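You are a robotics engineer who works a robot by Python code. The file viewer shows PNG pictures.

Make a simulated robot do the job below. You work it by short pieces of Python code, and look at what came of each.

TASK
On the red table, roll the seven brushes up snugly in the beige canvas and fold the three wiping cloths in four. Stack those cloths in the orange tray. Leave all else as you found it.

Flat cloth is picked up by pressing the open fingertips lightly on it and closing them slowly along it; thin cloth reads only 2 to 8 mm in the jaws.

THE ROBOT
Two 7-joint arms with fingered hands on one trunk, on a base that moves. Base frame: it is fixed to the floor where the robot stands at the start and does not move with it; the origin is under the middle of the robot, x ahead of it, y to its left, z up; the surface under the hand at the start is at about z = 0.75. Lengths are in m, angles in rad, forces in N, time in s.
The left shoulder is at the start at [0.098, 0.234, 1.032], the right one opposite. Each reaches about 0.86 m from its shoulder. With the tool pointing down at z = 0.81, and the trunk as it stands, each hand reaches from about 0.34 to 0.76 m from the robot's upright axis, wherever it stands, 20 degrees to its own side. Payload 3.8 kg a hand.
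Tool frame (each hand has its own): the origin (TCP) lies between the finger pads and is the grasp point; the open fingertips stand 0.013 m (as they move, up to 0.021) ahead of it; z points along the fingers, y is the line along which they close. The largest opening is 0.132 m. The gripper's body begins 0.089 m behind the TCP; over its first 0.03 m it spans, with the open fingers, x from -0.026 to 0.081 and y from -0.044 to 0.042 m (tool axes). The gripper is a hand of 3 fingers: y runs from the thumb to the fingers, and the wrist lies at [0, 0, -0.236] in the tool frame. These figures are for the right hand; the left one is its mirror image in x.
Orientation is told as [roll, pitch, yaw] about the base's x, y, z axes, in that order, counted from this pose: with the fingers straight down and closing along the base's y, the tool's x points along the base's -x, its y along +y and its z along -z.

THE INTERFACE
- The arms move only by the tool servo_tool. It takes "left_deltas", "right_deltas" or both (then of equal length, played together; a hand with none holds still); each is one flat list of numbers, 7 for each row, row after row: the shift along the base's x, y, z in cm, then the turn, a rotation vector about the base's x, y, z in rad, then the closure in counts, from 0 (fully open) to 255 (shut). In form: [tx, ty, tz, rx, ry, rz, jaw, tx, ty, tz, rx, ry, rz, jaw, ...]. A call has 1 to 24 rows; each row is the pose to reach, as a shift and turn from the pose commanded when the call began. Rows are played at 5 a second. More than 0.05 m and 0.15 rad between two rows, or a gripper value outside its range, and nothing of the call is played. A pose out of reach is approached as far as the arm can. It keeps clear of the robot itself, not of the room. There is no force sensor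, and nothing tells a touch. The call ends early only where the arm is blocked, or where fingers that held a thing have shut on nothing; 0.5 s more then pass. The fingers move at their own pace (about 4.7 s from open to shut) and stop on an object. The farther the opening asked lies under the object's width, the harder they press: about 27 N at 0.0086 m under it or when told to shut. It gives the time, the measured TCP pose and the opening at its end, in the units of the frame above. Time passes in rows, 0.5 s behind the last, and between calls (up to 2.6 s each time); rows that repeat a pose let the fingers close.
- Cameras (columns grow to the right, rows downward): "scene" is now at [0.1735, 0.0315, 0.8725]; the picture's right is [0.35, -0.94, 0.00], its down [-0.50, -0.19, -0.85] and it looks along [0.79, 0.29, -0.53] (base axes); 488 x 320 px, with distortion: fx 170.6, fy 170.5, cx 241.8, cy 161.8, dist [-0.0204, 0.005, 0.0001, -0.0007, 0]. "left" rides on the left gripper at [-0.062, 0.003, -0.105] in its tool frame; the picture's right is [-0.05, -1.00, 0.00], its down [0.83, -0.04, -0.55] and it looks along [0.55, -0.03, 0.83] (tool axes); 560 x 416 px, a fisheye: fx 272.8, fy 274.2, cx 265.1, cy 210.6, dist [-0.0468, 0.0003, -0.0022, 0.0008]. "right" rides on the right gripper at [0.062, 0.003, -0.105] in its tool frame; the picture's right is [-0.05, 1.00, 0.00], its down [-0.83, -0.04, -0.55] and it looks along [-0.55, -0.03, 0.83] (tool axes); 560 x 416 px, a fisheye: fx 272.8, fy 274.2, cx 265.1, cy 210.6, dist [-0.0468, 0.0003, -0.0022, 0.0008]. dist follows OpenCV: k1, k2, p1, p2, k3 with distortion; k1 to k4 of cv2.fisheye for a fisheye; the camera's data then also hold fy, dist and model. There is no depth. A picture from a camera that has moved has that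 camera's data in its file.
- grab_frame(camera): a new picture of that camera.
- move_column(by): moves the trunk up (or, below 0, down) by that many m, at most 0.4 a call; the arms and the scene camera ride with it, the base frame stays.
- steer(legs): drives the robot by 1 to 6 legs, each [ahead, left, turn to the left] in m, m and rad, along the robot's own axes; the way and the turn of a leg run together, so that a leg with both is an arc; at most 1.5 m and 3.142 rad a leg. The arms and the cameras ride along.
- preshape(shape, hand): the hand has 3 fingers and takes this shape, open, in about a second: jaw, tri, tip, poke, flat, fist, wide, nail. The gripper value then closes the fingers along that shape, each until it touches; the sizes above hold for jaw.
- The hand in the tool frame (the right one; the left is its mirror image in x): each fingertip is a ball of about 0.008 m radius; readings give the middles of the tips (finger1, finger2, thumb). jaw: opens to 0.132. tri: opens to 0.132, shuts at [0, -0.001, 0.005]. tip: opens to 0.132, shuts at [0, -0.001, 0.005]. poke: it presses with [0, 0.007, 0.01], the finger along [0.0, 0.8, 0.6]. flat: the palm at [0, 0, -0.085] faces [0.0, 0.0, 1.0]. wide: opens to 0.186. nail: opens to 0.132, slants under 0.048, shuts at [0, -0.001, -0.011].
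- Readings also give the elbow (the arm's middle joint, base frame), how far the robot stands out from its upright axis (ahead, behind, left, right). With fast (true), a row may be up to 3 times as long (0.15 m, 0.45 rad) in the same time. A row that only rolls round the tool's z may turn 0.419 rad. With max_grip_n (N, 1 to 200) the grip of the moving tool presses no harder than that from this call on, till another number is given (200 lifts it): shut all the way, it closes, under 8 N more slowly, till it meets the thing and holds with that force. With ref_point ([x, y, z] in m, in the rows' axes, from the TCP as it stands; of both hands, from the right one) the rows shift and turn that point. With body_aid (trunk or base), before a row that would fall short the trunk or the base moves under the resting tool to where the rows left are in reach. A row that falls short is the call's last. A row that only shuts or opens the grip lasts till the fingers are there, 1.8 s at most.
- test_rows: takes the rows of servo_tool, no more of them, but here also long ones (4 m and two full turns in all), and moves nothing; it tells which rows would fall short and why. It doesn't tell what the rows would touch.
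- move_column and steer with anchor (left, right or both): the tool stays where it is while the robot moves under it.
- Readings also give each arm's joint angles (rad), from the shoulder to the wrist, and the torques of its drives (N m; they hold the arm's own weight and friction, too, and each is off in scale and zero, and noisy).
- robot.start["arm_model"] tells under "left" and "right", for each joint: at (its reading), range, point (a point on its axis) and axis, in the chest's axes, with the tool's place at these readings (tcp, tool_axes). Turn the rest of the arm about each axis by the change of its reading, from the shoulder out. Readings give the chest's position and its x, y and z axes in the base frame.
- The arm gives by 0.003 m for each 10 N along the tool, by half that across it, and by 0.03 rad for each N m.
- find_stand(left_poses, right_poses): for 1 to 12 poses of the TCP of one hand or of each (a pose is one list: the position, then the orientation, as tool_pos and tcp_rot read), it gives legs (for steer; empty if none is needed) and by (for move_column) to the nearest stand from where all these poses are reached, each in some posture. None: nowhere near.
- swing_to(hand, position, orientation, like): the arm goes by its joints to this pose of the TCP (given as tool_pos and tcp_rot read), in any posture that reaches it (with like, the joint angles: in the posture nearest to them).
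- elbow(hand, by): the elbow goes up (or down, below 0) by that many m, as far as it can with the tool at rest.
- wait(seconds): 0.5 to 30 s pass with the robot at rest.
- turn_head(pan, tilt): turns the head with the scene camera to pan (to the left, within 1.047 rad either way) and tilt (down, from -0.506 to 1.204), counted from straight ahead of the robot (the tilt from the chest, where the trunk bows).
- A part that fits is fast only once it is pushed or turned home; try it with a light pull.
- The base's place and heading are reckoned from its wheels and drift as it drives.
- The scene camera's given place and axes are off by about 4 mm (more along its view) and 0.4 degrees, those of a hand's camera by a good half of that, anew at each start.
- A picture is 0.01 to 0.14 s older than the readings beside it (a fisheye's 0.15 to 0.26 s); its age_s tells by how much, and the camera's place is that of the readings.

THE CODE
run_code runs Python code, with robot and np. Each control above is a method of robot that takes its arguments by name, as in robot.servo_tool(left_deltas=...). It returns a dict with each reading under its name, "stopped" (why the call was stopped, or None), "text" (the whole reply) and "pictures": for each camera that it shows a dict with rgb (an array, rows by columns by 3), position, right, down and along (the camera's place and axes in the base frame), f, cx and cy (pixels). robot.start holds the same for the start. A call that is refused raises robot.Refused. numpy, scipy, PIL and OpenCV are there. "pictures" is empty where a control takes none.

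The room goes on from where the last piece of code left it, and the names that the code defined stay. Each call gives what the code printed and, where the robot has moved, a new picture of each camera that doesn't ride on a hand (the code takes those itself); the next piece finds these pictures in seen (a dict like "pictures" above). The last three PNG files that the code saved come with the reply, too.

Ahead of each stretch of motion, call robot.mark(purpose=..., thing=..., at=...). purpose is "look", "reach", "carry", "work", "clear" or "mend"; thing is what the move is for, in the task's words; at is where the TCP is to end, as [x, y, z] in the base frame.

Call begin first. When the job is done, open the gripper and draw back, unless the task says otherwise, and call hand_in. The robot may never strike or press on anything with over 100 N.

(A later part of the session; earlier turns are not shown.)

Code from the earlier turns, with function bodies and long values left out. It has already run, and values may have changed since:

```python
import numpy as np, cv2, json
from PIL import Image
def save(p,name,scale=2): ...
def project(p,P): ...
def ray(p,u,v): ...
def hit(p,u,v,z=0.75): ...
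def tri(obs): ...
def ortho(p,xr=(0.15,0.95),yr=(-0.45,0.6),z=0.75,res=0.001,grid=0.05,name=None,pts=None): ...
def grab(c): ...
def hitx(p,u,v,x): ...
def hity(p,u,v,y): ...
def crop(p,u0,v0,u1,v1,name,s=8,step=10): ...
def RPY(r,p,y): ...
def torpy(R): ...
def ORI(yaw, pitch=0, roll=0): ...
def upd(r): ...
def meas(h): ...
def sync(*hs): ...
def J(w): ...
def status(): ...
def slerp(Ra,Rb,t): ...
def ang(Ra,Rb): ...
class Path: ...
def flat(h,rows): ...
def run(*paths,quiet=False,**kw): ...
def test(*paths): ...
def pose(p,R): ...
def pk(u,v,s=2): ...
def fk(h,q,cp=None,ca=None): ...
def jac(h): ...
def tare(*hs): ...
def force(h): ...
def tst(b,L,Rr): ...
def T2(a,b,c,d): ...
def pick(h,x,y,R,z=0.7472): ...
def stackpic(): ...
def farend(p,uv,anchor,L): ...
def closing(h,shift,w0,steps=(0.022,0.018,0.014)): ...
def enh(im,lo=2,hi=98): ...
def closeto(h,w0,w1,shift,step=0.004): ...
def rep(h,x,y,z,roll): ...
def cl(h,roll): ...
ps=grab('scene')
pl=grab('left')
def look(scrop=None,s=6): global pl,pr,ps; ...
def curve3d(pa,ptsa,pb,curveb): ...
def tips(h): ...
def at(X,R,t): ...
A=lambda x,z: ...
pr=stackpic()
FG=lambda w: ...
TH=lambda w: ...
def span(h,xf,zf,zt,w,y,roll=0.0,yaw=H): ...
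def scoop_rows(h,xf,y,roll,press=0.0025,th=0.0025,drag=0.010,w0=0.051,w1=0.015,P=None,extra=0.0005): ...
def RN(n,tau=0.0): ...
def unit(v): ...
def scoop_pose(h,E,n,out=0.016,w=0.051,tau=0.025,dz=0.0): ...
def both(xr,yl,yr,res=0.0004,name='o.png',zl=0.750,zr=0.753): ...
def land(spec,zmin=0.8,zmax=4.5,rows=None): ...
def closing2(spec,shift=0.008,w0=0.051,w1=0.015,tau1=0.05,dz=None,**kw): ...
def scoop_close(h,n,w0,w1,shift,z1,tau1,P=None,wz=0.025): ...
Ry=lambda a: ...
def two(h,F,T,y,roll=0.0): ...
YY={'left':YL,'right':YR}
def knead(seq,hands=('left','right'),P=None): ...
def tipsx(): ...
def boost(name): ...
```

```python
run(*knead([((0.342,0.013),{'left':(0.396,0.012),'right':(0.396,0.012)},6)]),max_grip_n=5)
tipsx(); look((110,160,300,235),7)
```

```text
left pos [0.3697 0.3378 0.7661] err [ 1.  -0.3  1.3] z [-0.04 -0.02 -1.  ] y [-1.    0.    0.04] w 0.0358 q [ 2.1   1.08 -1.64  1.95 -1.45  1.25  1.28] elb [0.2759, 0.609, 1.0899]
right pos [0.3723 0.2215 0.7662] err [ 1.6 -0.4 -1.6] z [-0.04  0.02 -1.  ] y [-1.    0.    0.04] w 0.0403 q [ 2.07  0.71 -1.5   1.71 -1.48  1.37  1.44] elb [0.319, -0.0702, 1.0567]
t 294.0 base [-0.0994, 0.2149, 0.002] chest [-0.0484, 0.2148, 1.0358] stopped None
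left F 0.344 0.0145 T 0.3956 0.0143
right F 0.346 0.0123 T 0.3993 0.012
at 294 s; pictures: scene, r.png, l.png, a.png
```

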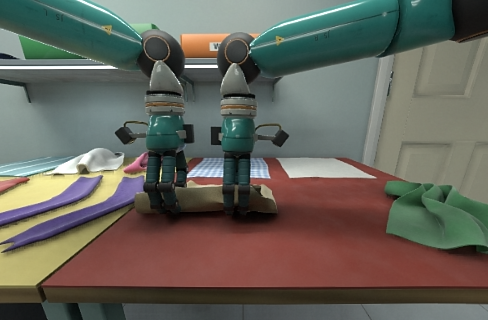

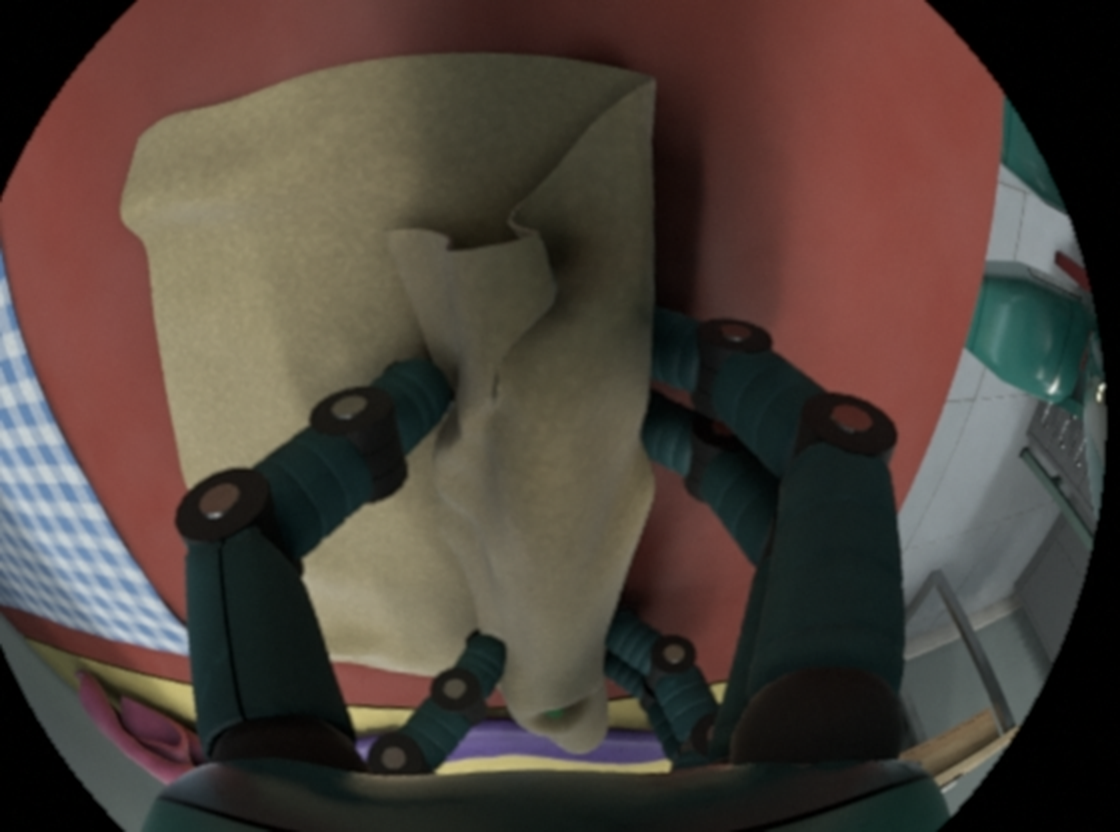

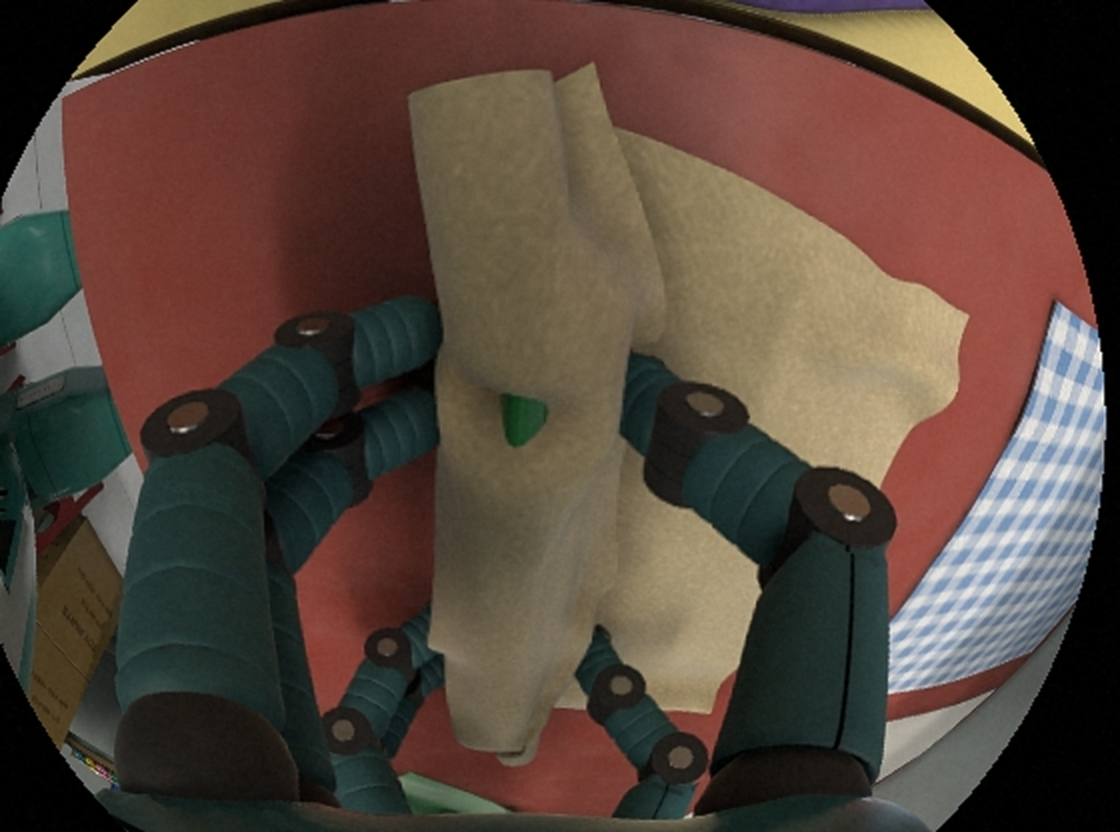

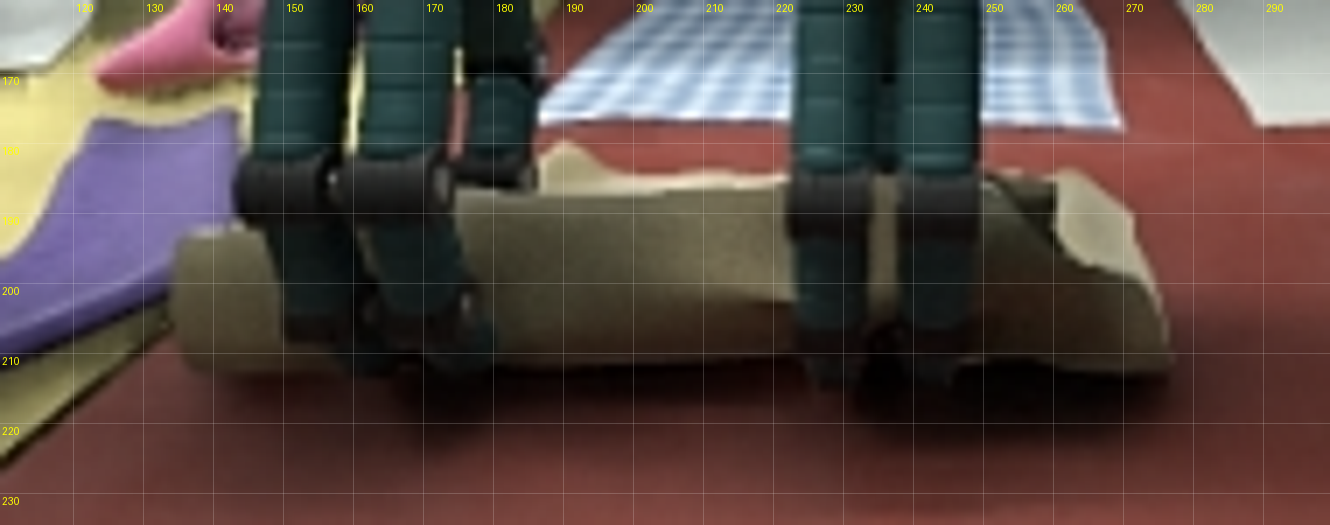

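```python
try:
    run(*knead([((0.350,0.014),(0.391,0.0125),6)]),max_grip_n=5)
except RuntimeError: status()
tipsx(); look((110,160,300,235),7)
```

```text
left pos [0.3714 0.3372 0.7664] err [ 1.1 -0.9  0.9] z [-0.07 -0.03 -1.  ] y [-1.    0.01  0.07] w 0.0349 q [ 2.1   1.07 -1.63  1.92 -1.42  1.26  1.25] elb [0.2768, 0.6079, 1.0879]
right pos [0.3731 0.2211 0.7653] err [ 0.8 -0.8 -3.2] z [-0.07  0.02 -1.  ] y [-1.   -0.    0.07] w 0.0304 q [ 2.07  0.7  -1.49  1.68 -1.46  1.38  1.41] elb [0.319, -0.0691, 1.0541]
t 298.6 base [-0.0994, 0.2149, 0.002] chest [-0.0483, 0.2148, 1.0358] stopped None
left F 0.3464 0.0156 T 0.3972 0.014
right F 0.3512 0.012 T 0.3966 0.0106
at 299 s; pictures: scene, r.png, l.png, a.png
```

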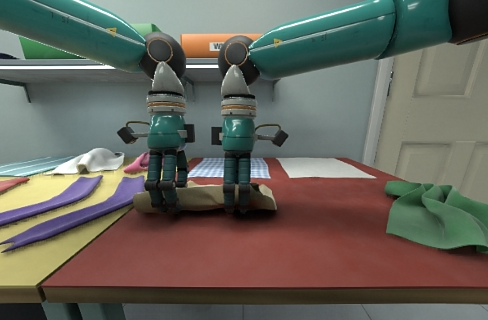

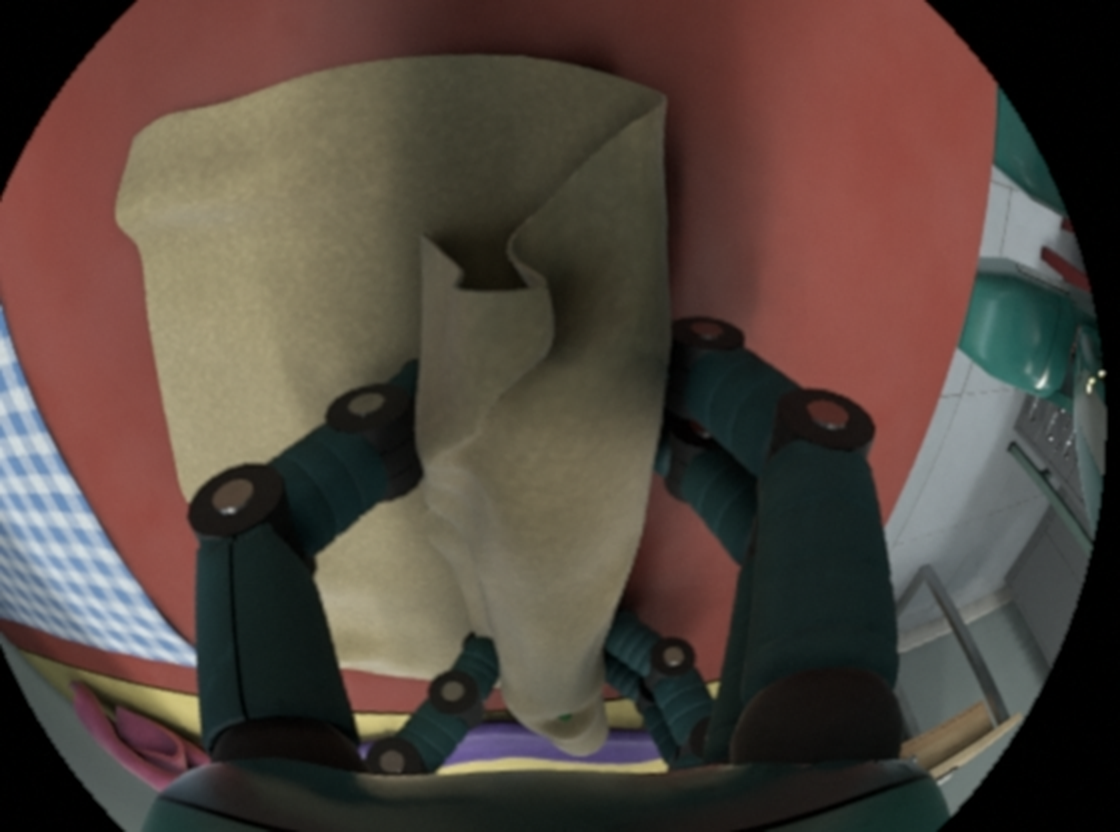

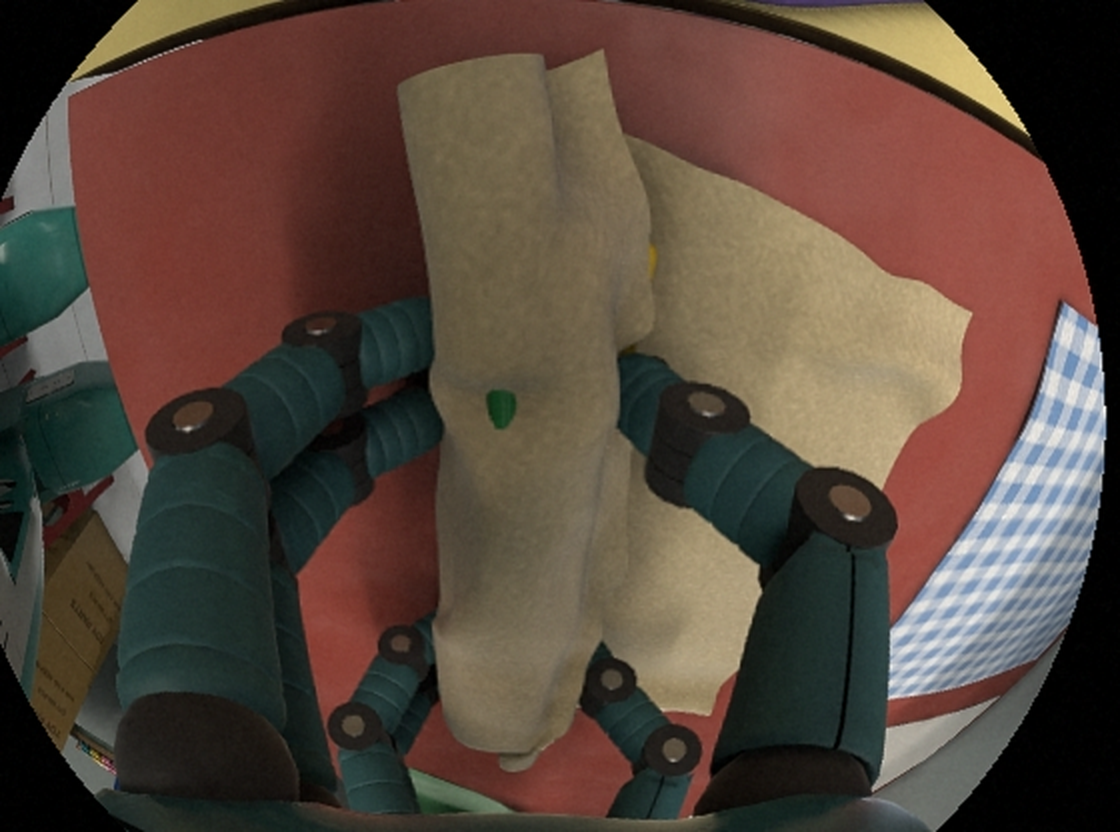

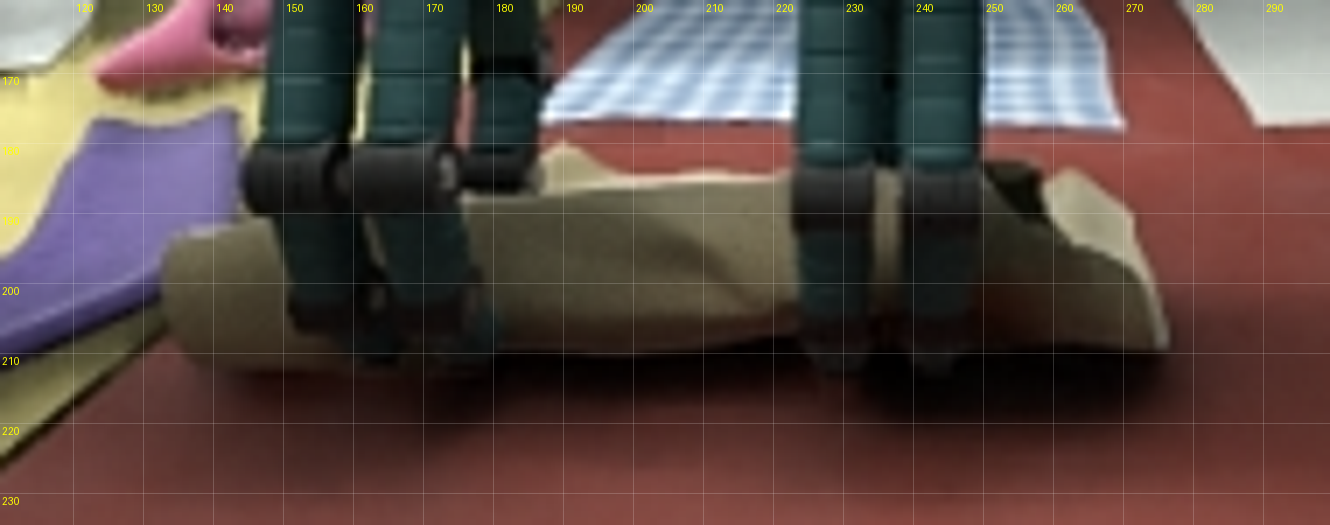

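```python
robot.mark(purpose='mend',thing='yellow brush, back under the flap',at=[0.370,0.342,0.762])
YY['left']=0.343
try:
    run(*knead([((0.345,0.016),(0.402,0.018),3),((0.343,0.015),(0.418,0.016),4),((0.342,0.012),(0.416,0.0105),2),((0.344,0.012),(0.393,0.0105),6)],hands=('left',)),max_grip_n=5)
except RuntimeError: status()
tipsx(); look((110,160,300,235),7)
```

```text
left pos [0.3686 0.343  0.7626] err [ 0.3 -0.1 -0.9] z [-0.06 -0.02 -1.  ] y [-1.    0.    0.06] w 0.0394 q [ 2.09  1.09 -1.63  1.94 -1.44  1.26  1.26] elb [0.275, 0.6121, 1.086]
right pos [0.3734 0.2212 0.7657] err [ 1.1 -0.7 -2.8] z [-0.07  0.02 -1.  ] y [-1.   -0.    0.07] w 0.0211 q [ 2.07  0.7  -1.49  1.68 -1.46  1.38  1.41] elb [0.319, -0.0691, 1.0541]
t 302.6 base [-0.0994, 0.2149, 0.002] chest [-0.048, 0.2149, 1.0358] stopped None
left F 0.3416 0.0119 T 0.3976 0.0087
right F 0.3559 0.0114 T 0.3936 0.0094
at 303 s; pictures: scene, r.png, l.png, a.png
```

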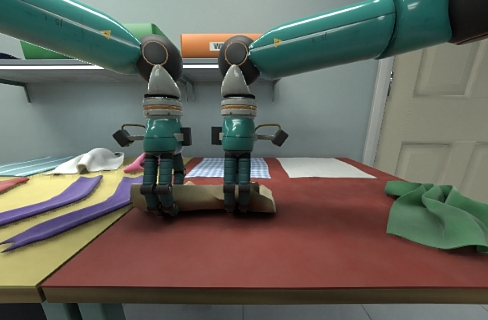

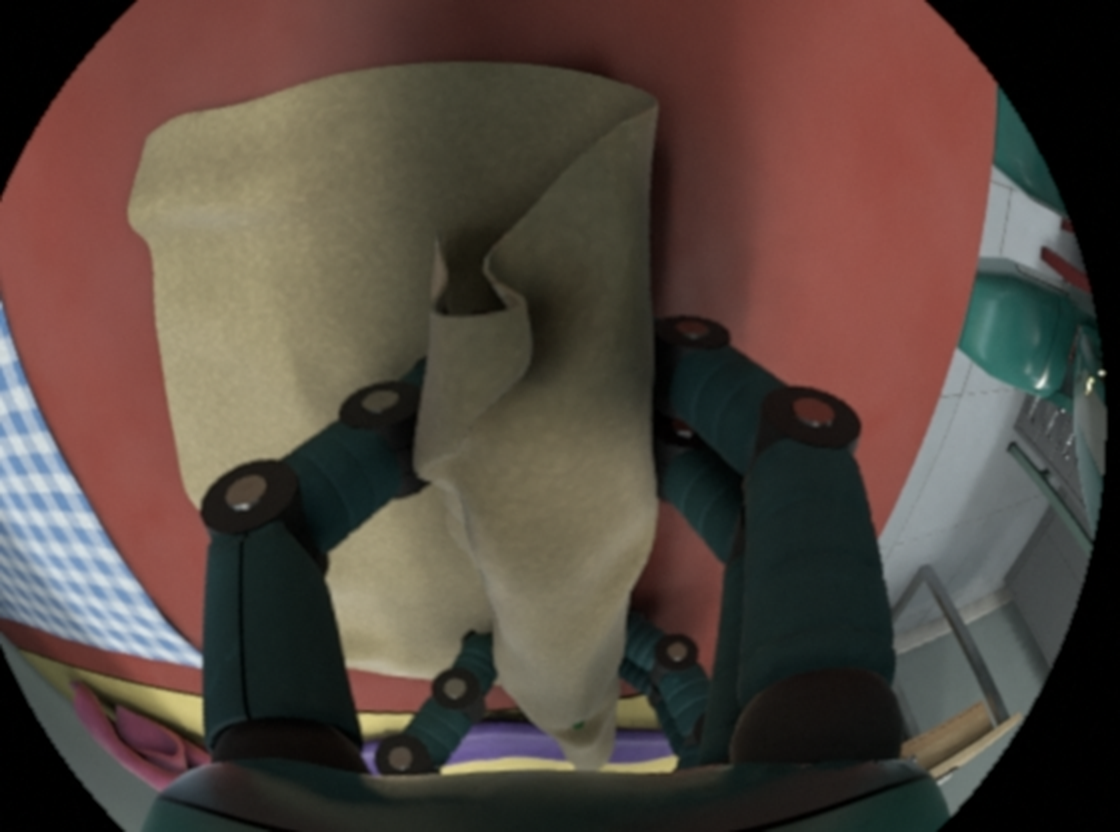

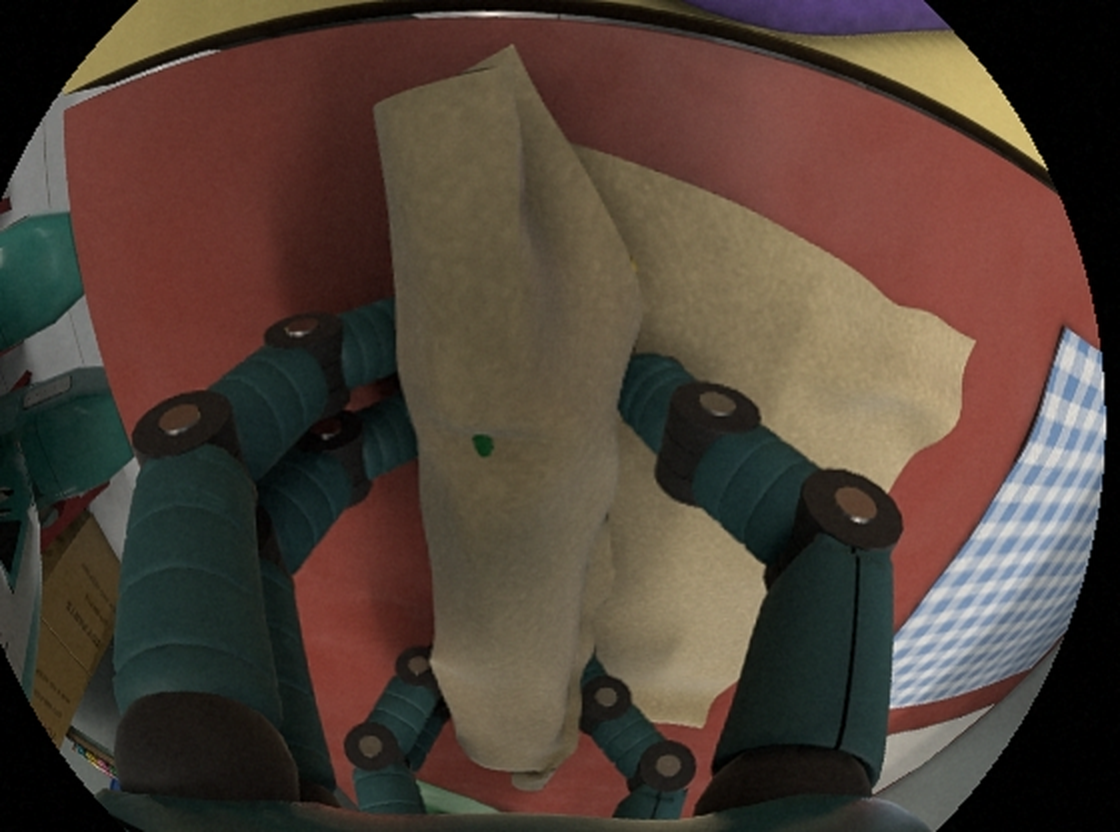

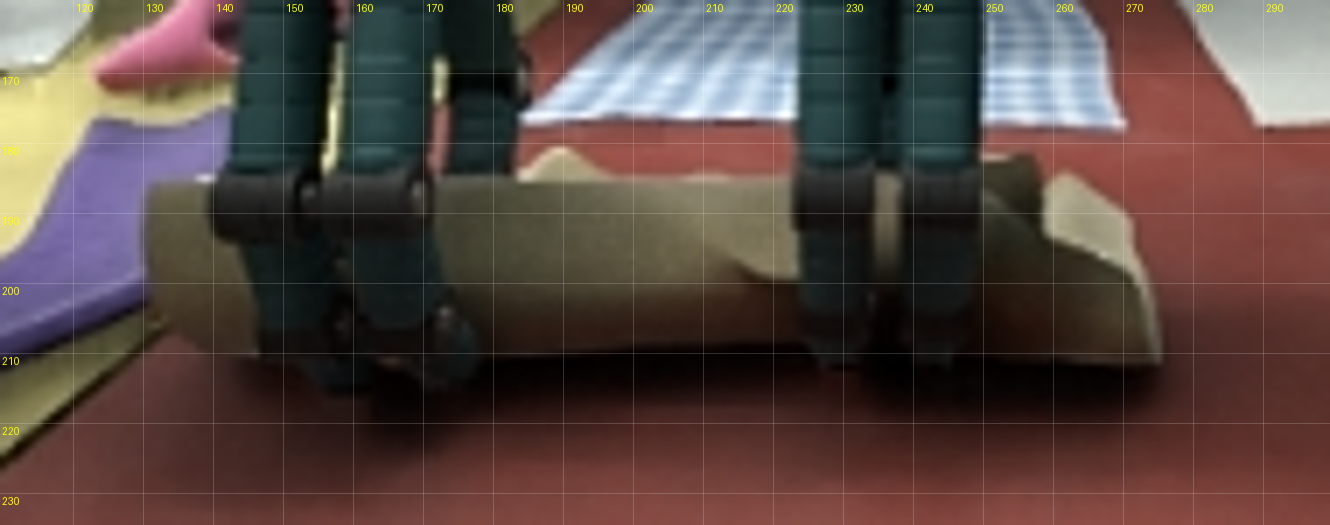

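```python
robot.mark(purpose='work',thing='roll of brushes in the beige canvas',at=[0.376,0.343,0.778])
def turn(T0,T1,D,a0,a1,n):
    seq=[]
    for i in range(1,n+1):
        f=i/n; a=a0+(a1-a0)*f
        T={h:np.array(T0[h])*(1-f)+np.array(T1[h])*f for h in D}
        seq.append(({h:T[h]+D[h]*np.array([-np.cos(a),np.sin(a)]) for h in D},T,1))
    return seq
seq=turn({'left':(0.393,0.0105),'right':(0.391,0.012)},{'left':(0.390,0.012),'right':(0.385,0.013)},{'left':0.049,'right':0.036},0.03,0.72,9)
Ps=knead(seq); test(*Ps)
try: run(*Ps,max_grip_n=5)
except RuntimeError: status()
tipsx(); look((110,160,300,235),7)
```

```text
every row is in reach
left fingertips at the last pose, as now bent (base frame): [[0.355, 0.355, 0.79], [0.356, 0.331, 0.79], [0.389, 0.342, 0.76]]
right fingertips at the last pose, as now bent (base frame): [[0.361, 0.209, 0.784], [0.361, 0.233, 0.785], [0.39, 0.222, 0.759]]
left pos [0.3744 0.3424 0.7781] err [-0.1 -0.4 -1.4] z [-0.69 -0.02 -0.73] y [-0.73  0.02  0.69] w 0.0279 q [ 1.97  0.77 -1.58  1.14 -0.9   1.83  0.77] elb [0.312, 0.5289, 1.0291]
right pos [0.3765 0.2221 0.7761] err [ 0.1 -0.1 -3.1] z [-0.69  0.02 -0.72] y [-0.72 -0.01  0.69] w 0.0173 q [ 1.97  0.37 -1.41  0.76 -1.    1.91  0.86] elb [0.317, 0.0252, 0.9969]
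t 305.6 base [-0.0994, 0.2149, 0.002] chest [-0.048, 0.2149, 1.0358] stopped None
left F 0.3552 0.0423 T 0.3882 0.0123
right F 0.3614 0.033 T 0.3864 0.0096
at 306 s; pictures: scene, r.png, l.png, a.png
```

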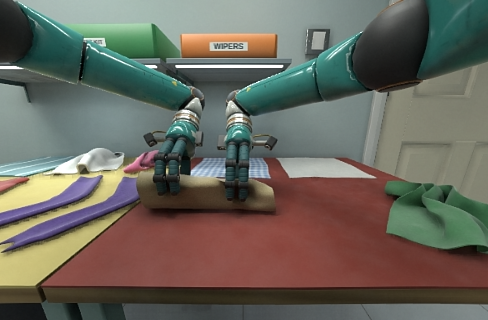

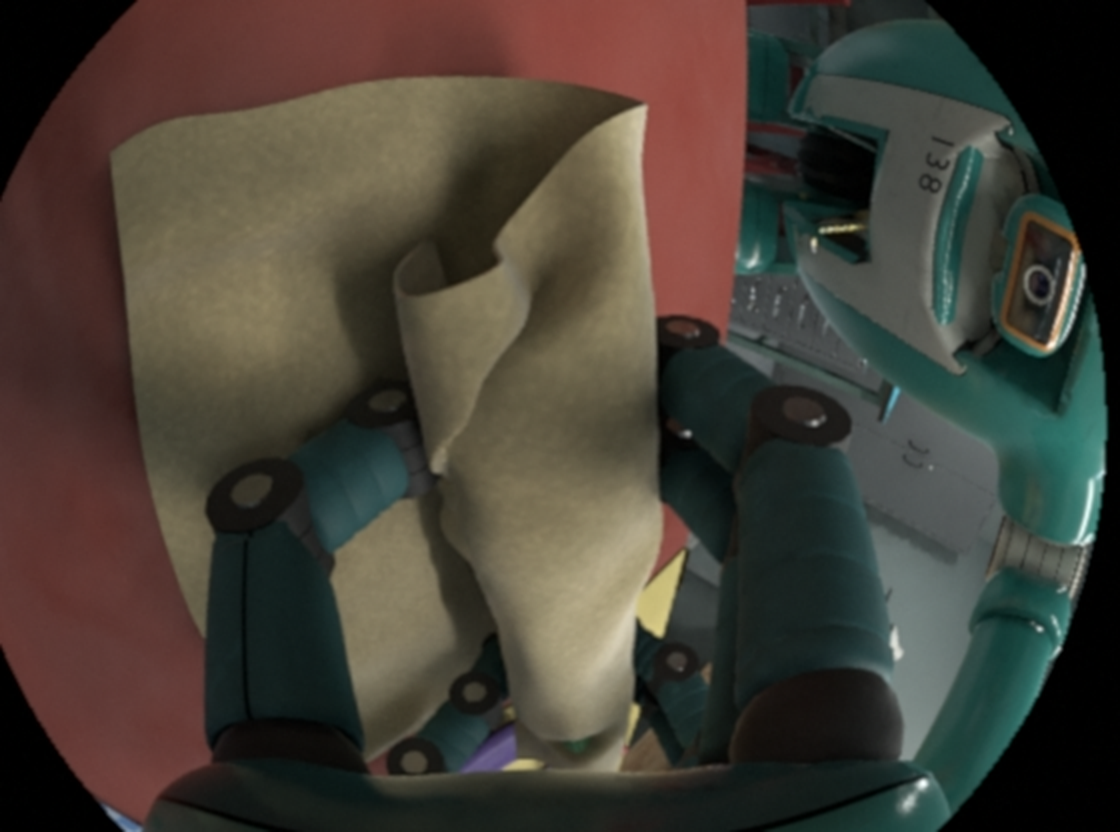

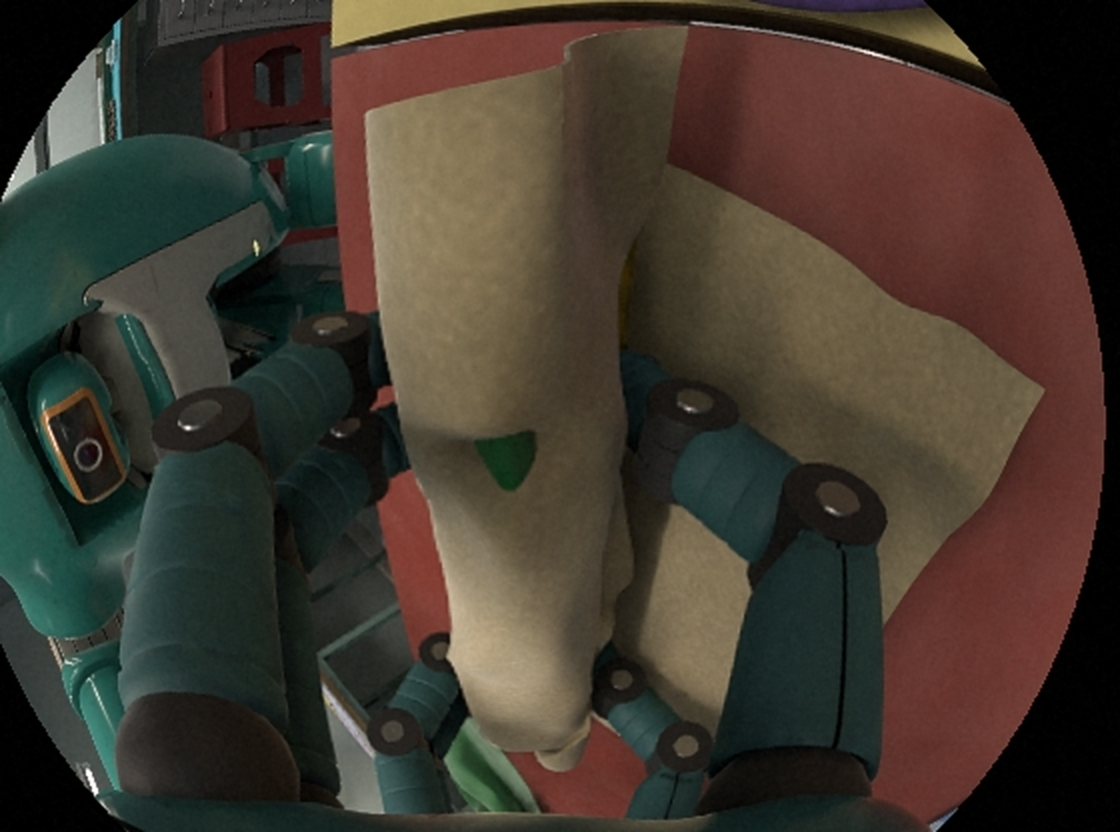

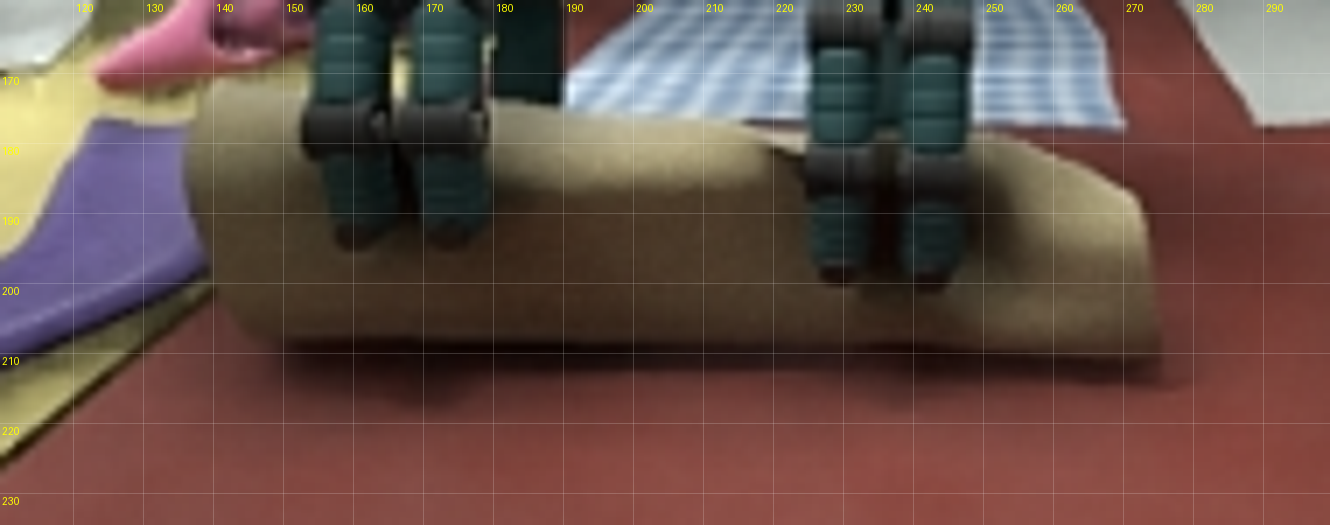

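```python
print(pl['position'].round(3))
for uv in [(316,135),(314,170),(310,150),(333,82),(343,15),(320,115)]:
    print(uv,[hit(pl,*uv,z).round(3) for z in (0.752,0.76,0.77,0.785)])
for uv in [(522,194),(487,155),(445,310)]: print(uv,hit(pl,*uv,0.751).round(3))
for uv in [(56,77),(66,190),(80,270)]: print(uv,hit(pr,*uv,0.753).round(3))
crop(pl,260,0,380,240,'l.png',5); boost('l.png')
```

```text
[0.443 0.407 0.855]
(316, 135) [array([0.38 , 0.367, 0.752]), array([0.385, 0.371, 0.76 ]), array([0.391, 0.374, 0.77 ]), array([0.4  , 0.38 , 0.785])]
(314, 170) [array([0.381, 0.35 , 0.752]), array([0.386, 0.354, 0.76 ]), array([0.392, 0.36 , 0.77 ]), array([0.401, 0.368, 0.785])]
(310, 150) [array([0.378, 0.359, 0.752]), array([0.383, 0.363, 0.76 ]), array([0.389, 0.367, 0.77 ]), array([0.399, 0.374, 0.785])]
(333, 82) [array([0.386, 0.394, 0.752]), array([0.39 , 0.395, 0.76 ]), array([0.396, 0.396, 0.77 ]), array([0.404, 0.398, 0.785])]
(343, 15) [array([0.388, 0.425, 0.752]), array([0.392, 0.423, 0.76 ]), array([0.398, 0.421, 0.77 ]), array([0.406, 0.419, 0.785])]
(320, 115) [array([0.381, 0.377, 0.752]), array([0.386, 0.38 , 0.76 ]), array([0.392, 0.383, 0.77 ]), array([0.401, 0.387, 0.785])]
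(522, 194) [0.475 0.38  0.751]
(487, 155) [0.455 0.386 0.751]
(445, 310) [0.471 0.312 0.751]
(56, 77) [0.446 0.152 0.753]
(66, 190) [0.453 0.192 0.753]
(80, 270) [0.463 0.227 0.753]
at 306 s; pictures: l.png
```

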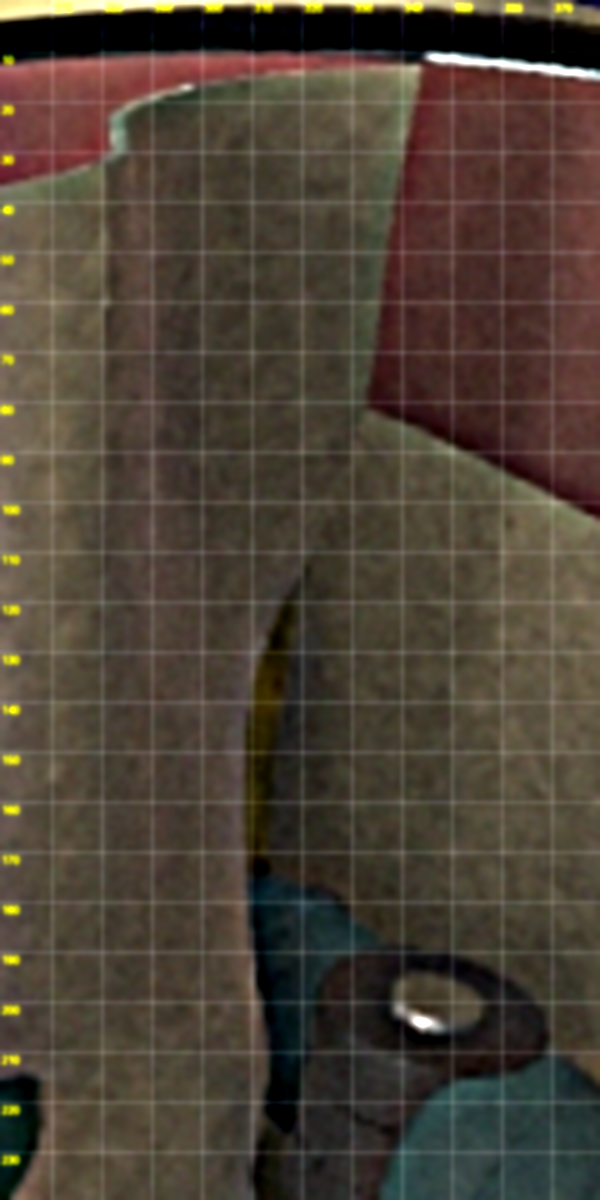

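```python
robot.mark(purpose='mend',thing='roll of brushes in the beige canvas',at=[0.36,0.343,0.764])
seq=turn({'left':(0.390,0.013),'right':(0.385,0.014)},{'left':(0.380,0.0135),'right':(0.377,0.0145)},{'left':0.040,'right':0.034},0.72,-0.06,9)
try: run(*knead(seq),max_grip_n=5)
except RuntimeError: status()
tipsx(); look((110,160,300,235),7)
ortho(pl,xr=(0.32,0.52),yr=(0.12,0.44),z=0.750,res=0.0003,grid=0.02,name='/tmp/_2.png'); ortho(pr,xr=(0.32,0.52),yr=(0.12,0.44),z=0.753,res=0.0003,grid=0.02,name='/tmp/_1.png')
I=Image.new('RGB',(1067,1340)); I.paste(Image.open('/tmp/_2.png'),(0,0)); I.paste(Image.open('/tmp/_1.png'),(0,672)); save(pr,'r.png'); save(pl,'l.png'); I.save('o.png')
```

```text
left pos [0.3605 0.3433 0.7637] err [ 1.1  0.2 -0.8] z [ 0.02 -0.02 -1.  ] y [-1.    0.   -0.02] w 0.0182 q [ 2.11  1.12 -1.66  2.05 -1.55  1.22  1.37] elb [0.2699, 0.619, 1.0949]
right pos [0.3627 0.2215 0.7665] err [ 1.2 -0.4 -2.2] z [ 0.01  0.02 -1.  ] y [-1.    0.   -0.01] w 0.0169 q [ 2.11  0.72 -1.54  1.8  -1.54  1.32  1.53] elb [0.318, -0.0728, 1.0679]
t 308.2 base [-0.0993, 0.2149, 0.002] chest [-0.0481, 0.2149, 1.0361] stopped None
left F 0.3444 0.011 T 0.379 0.0122
right F 0.3465 0.0108 T 0.381 0.0116
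at 309 s; pictures: scene, r.png, l.png, o.png
```

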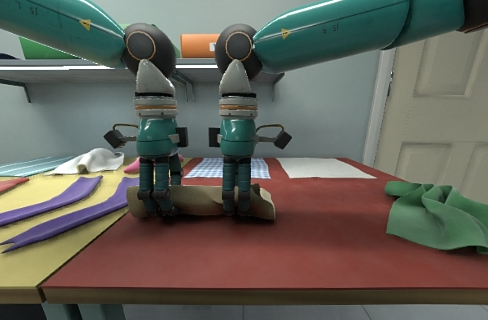

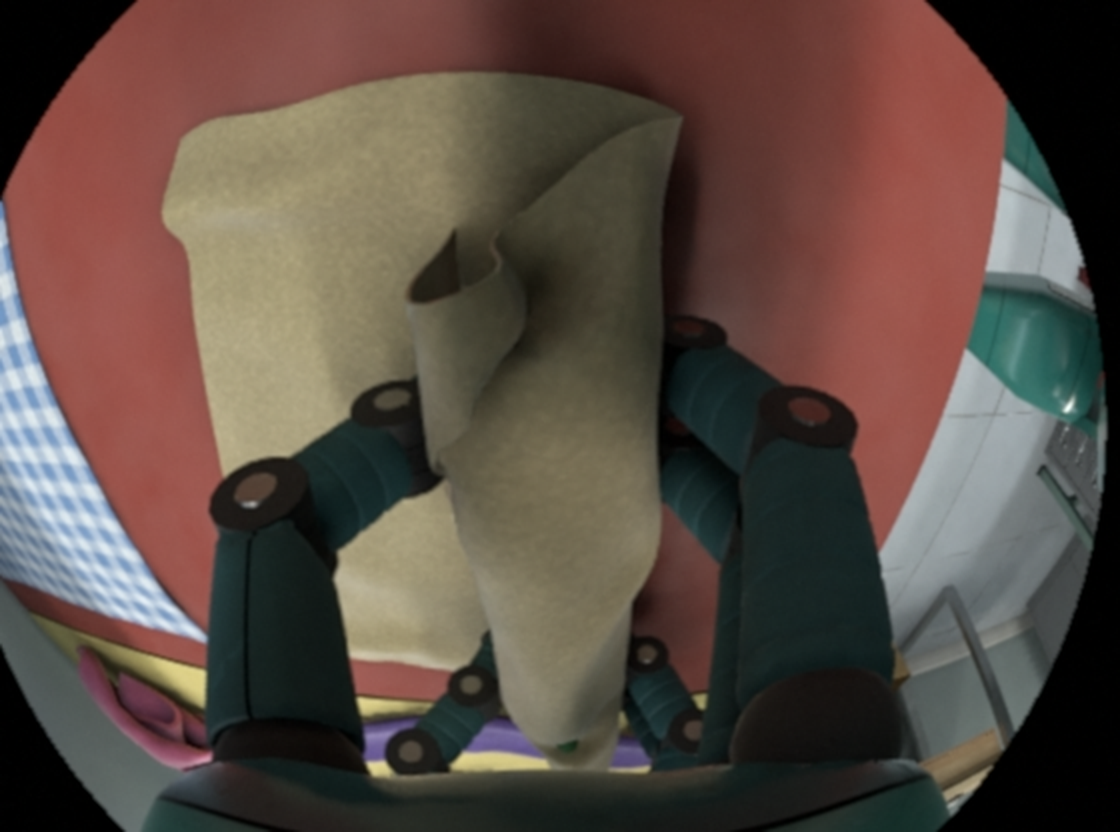

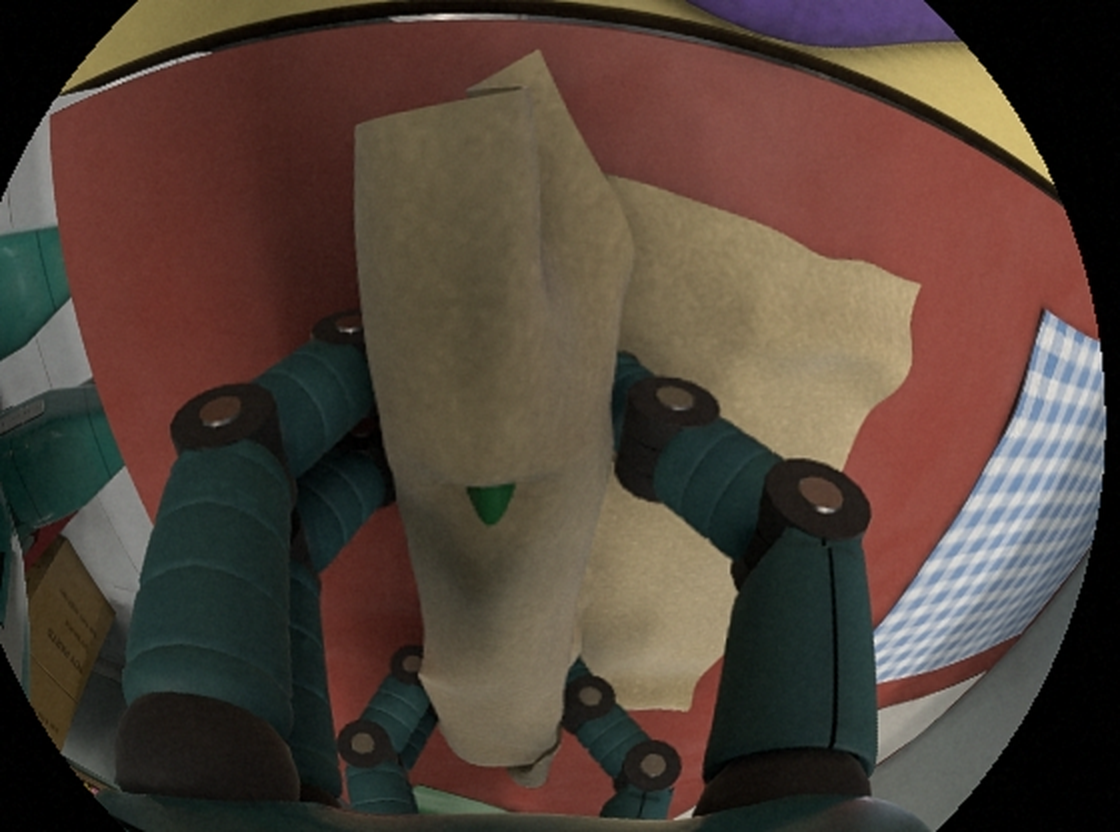

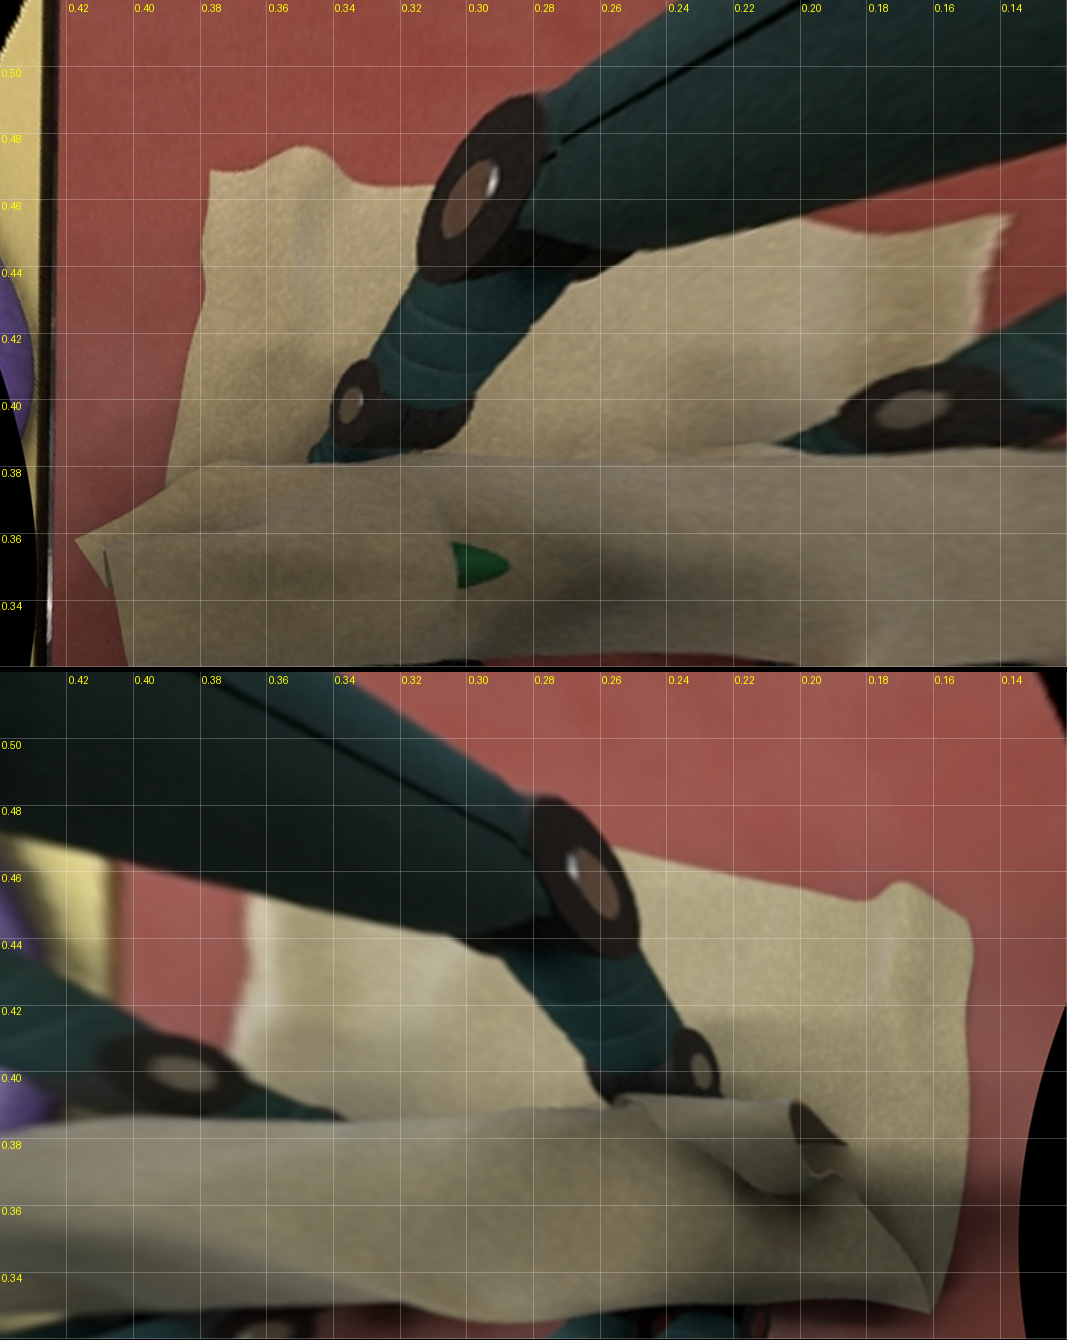

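```python
robot.mark(purpose='work',thing='roll of brushes in the beige canvas',at=[0.33,0.343,0.766])
L=Path('left'); Rr=Path('right')
for P in (L,Rr):
    P.to(d=[-0.006,0,0.010],n=3); P.to(d=[-0.018,0,0.0],n=4); P.to(d=[-0.008,0,-0.008],n=3)
try: run(L,Rr,max_grip_n=5)
except RuntimeError: status()
tipsx(); look((110,160,300,245),7)
for uv in [(440,160),(420,235)]: pass
ortho(pl,xr=(0.29,0.49),yr=(0.12,0.44),z=0.750,res=0.0003,grid=0.02,name='/tmp/_2.png'); ortho(pr,xr=(0.29,0.49),yr=(0.12,0.44),z=0.753,res=0.0003,grid=0.02,name='/tmp/_1.png')
I=Image.new('RGB',(1067,1340)); I.paste(Image.open('/tmp/_2.png'),(0,0)); I.paste(Image.open('/tmp/_1.png'),(0,672)); crop(ps,110,160,300,245,'a.png',7); save(pl,'l.png'); I.save('o.png')
```

```text
left pos [0.3281 0.3432 0.7648] err [ 0.7  0.1 -1.7] z [ 0.02 -0.02 -1.  ] y [-1.    0.   -0.02] w 0.0178 q [ 2.11  1.14 -1.66  2.17 -1.58  1.22  1.47] elb [0.265, 0.626, 1.096]
right pos [0.331  0.2216 0.768 ] err [ 1.5 -0.3 -2.7] z [ 0.01  0.02 -1.  ] y [-1.    0.   -0.01] w 0.0173 q [ 2.11  0.73 -1.54  1.92 -1.56  1.32  1.64] elb [0.3171, -0.0751, 1.07]
t 311.0 base [-0.0994, 0.2149, 0.002] chest [-0.0482, 0.2151, 1.0366] stopped None
left F 0.3118 0.0121 T 0.3456 0.0133
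right F 0.3147 0.0124 T 0.3493 0.013
at 311 s; pictures: scene, a.png, l.png, o.png
```

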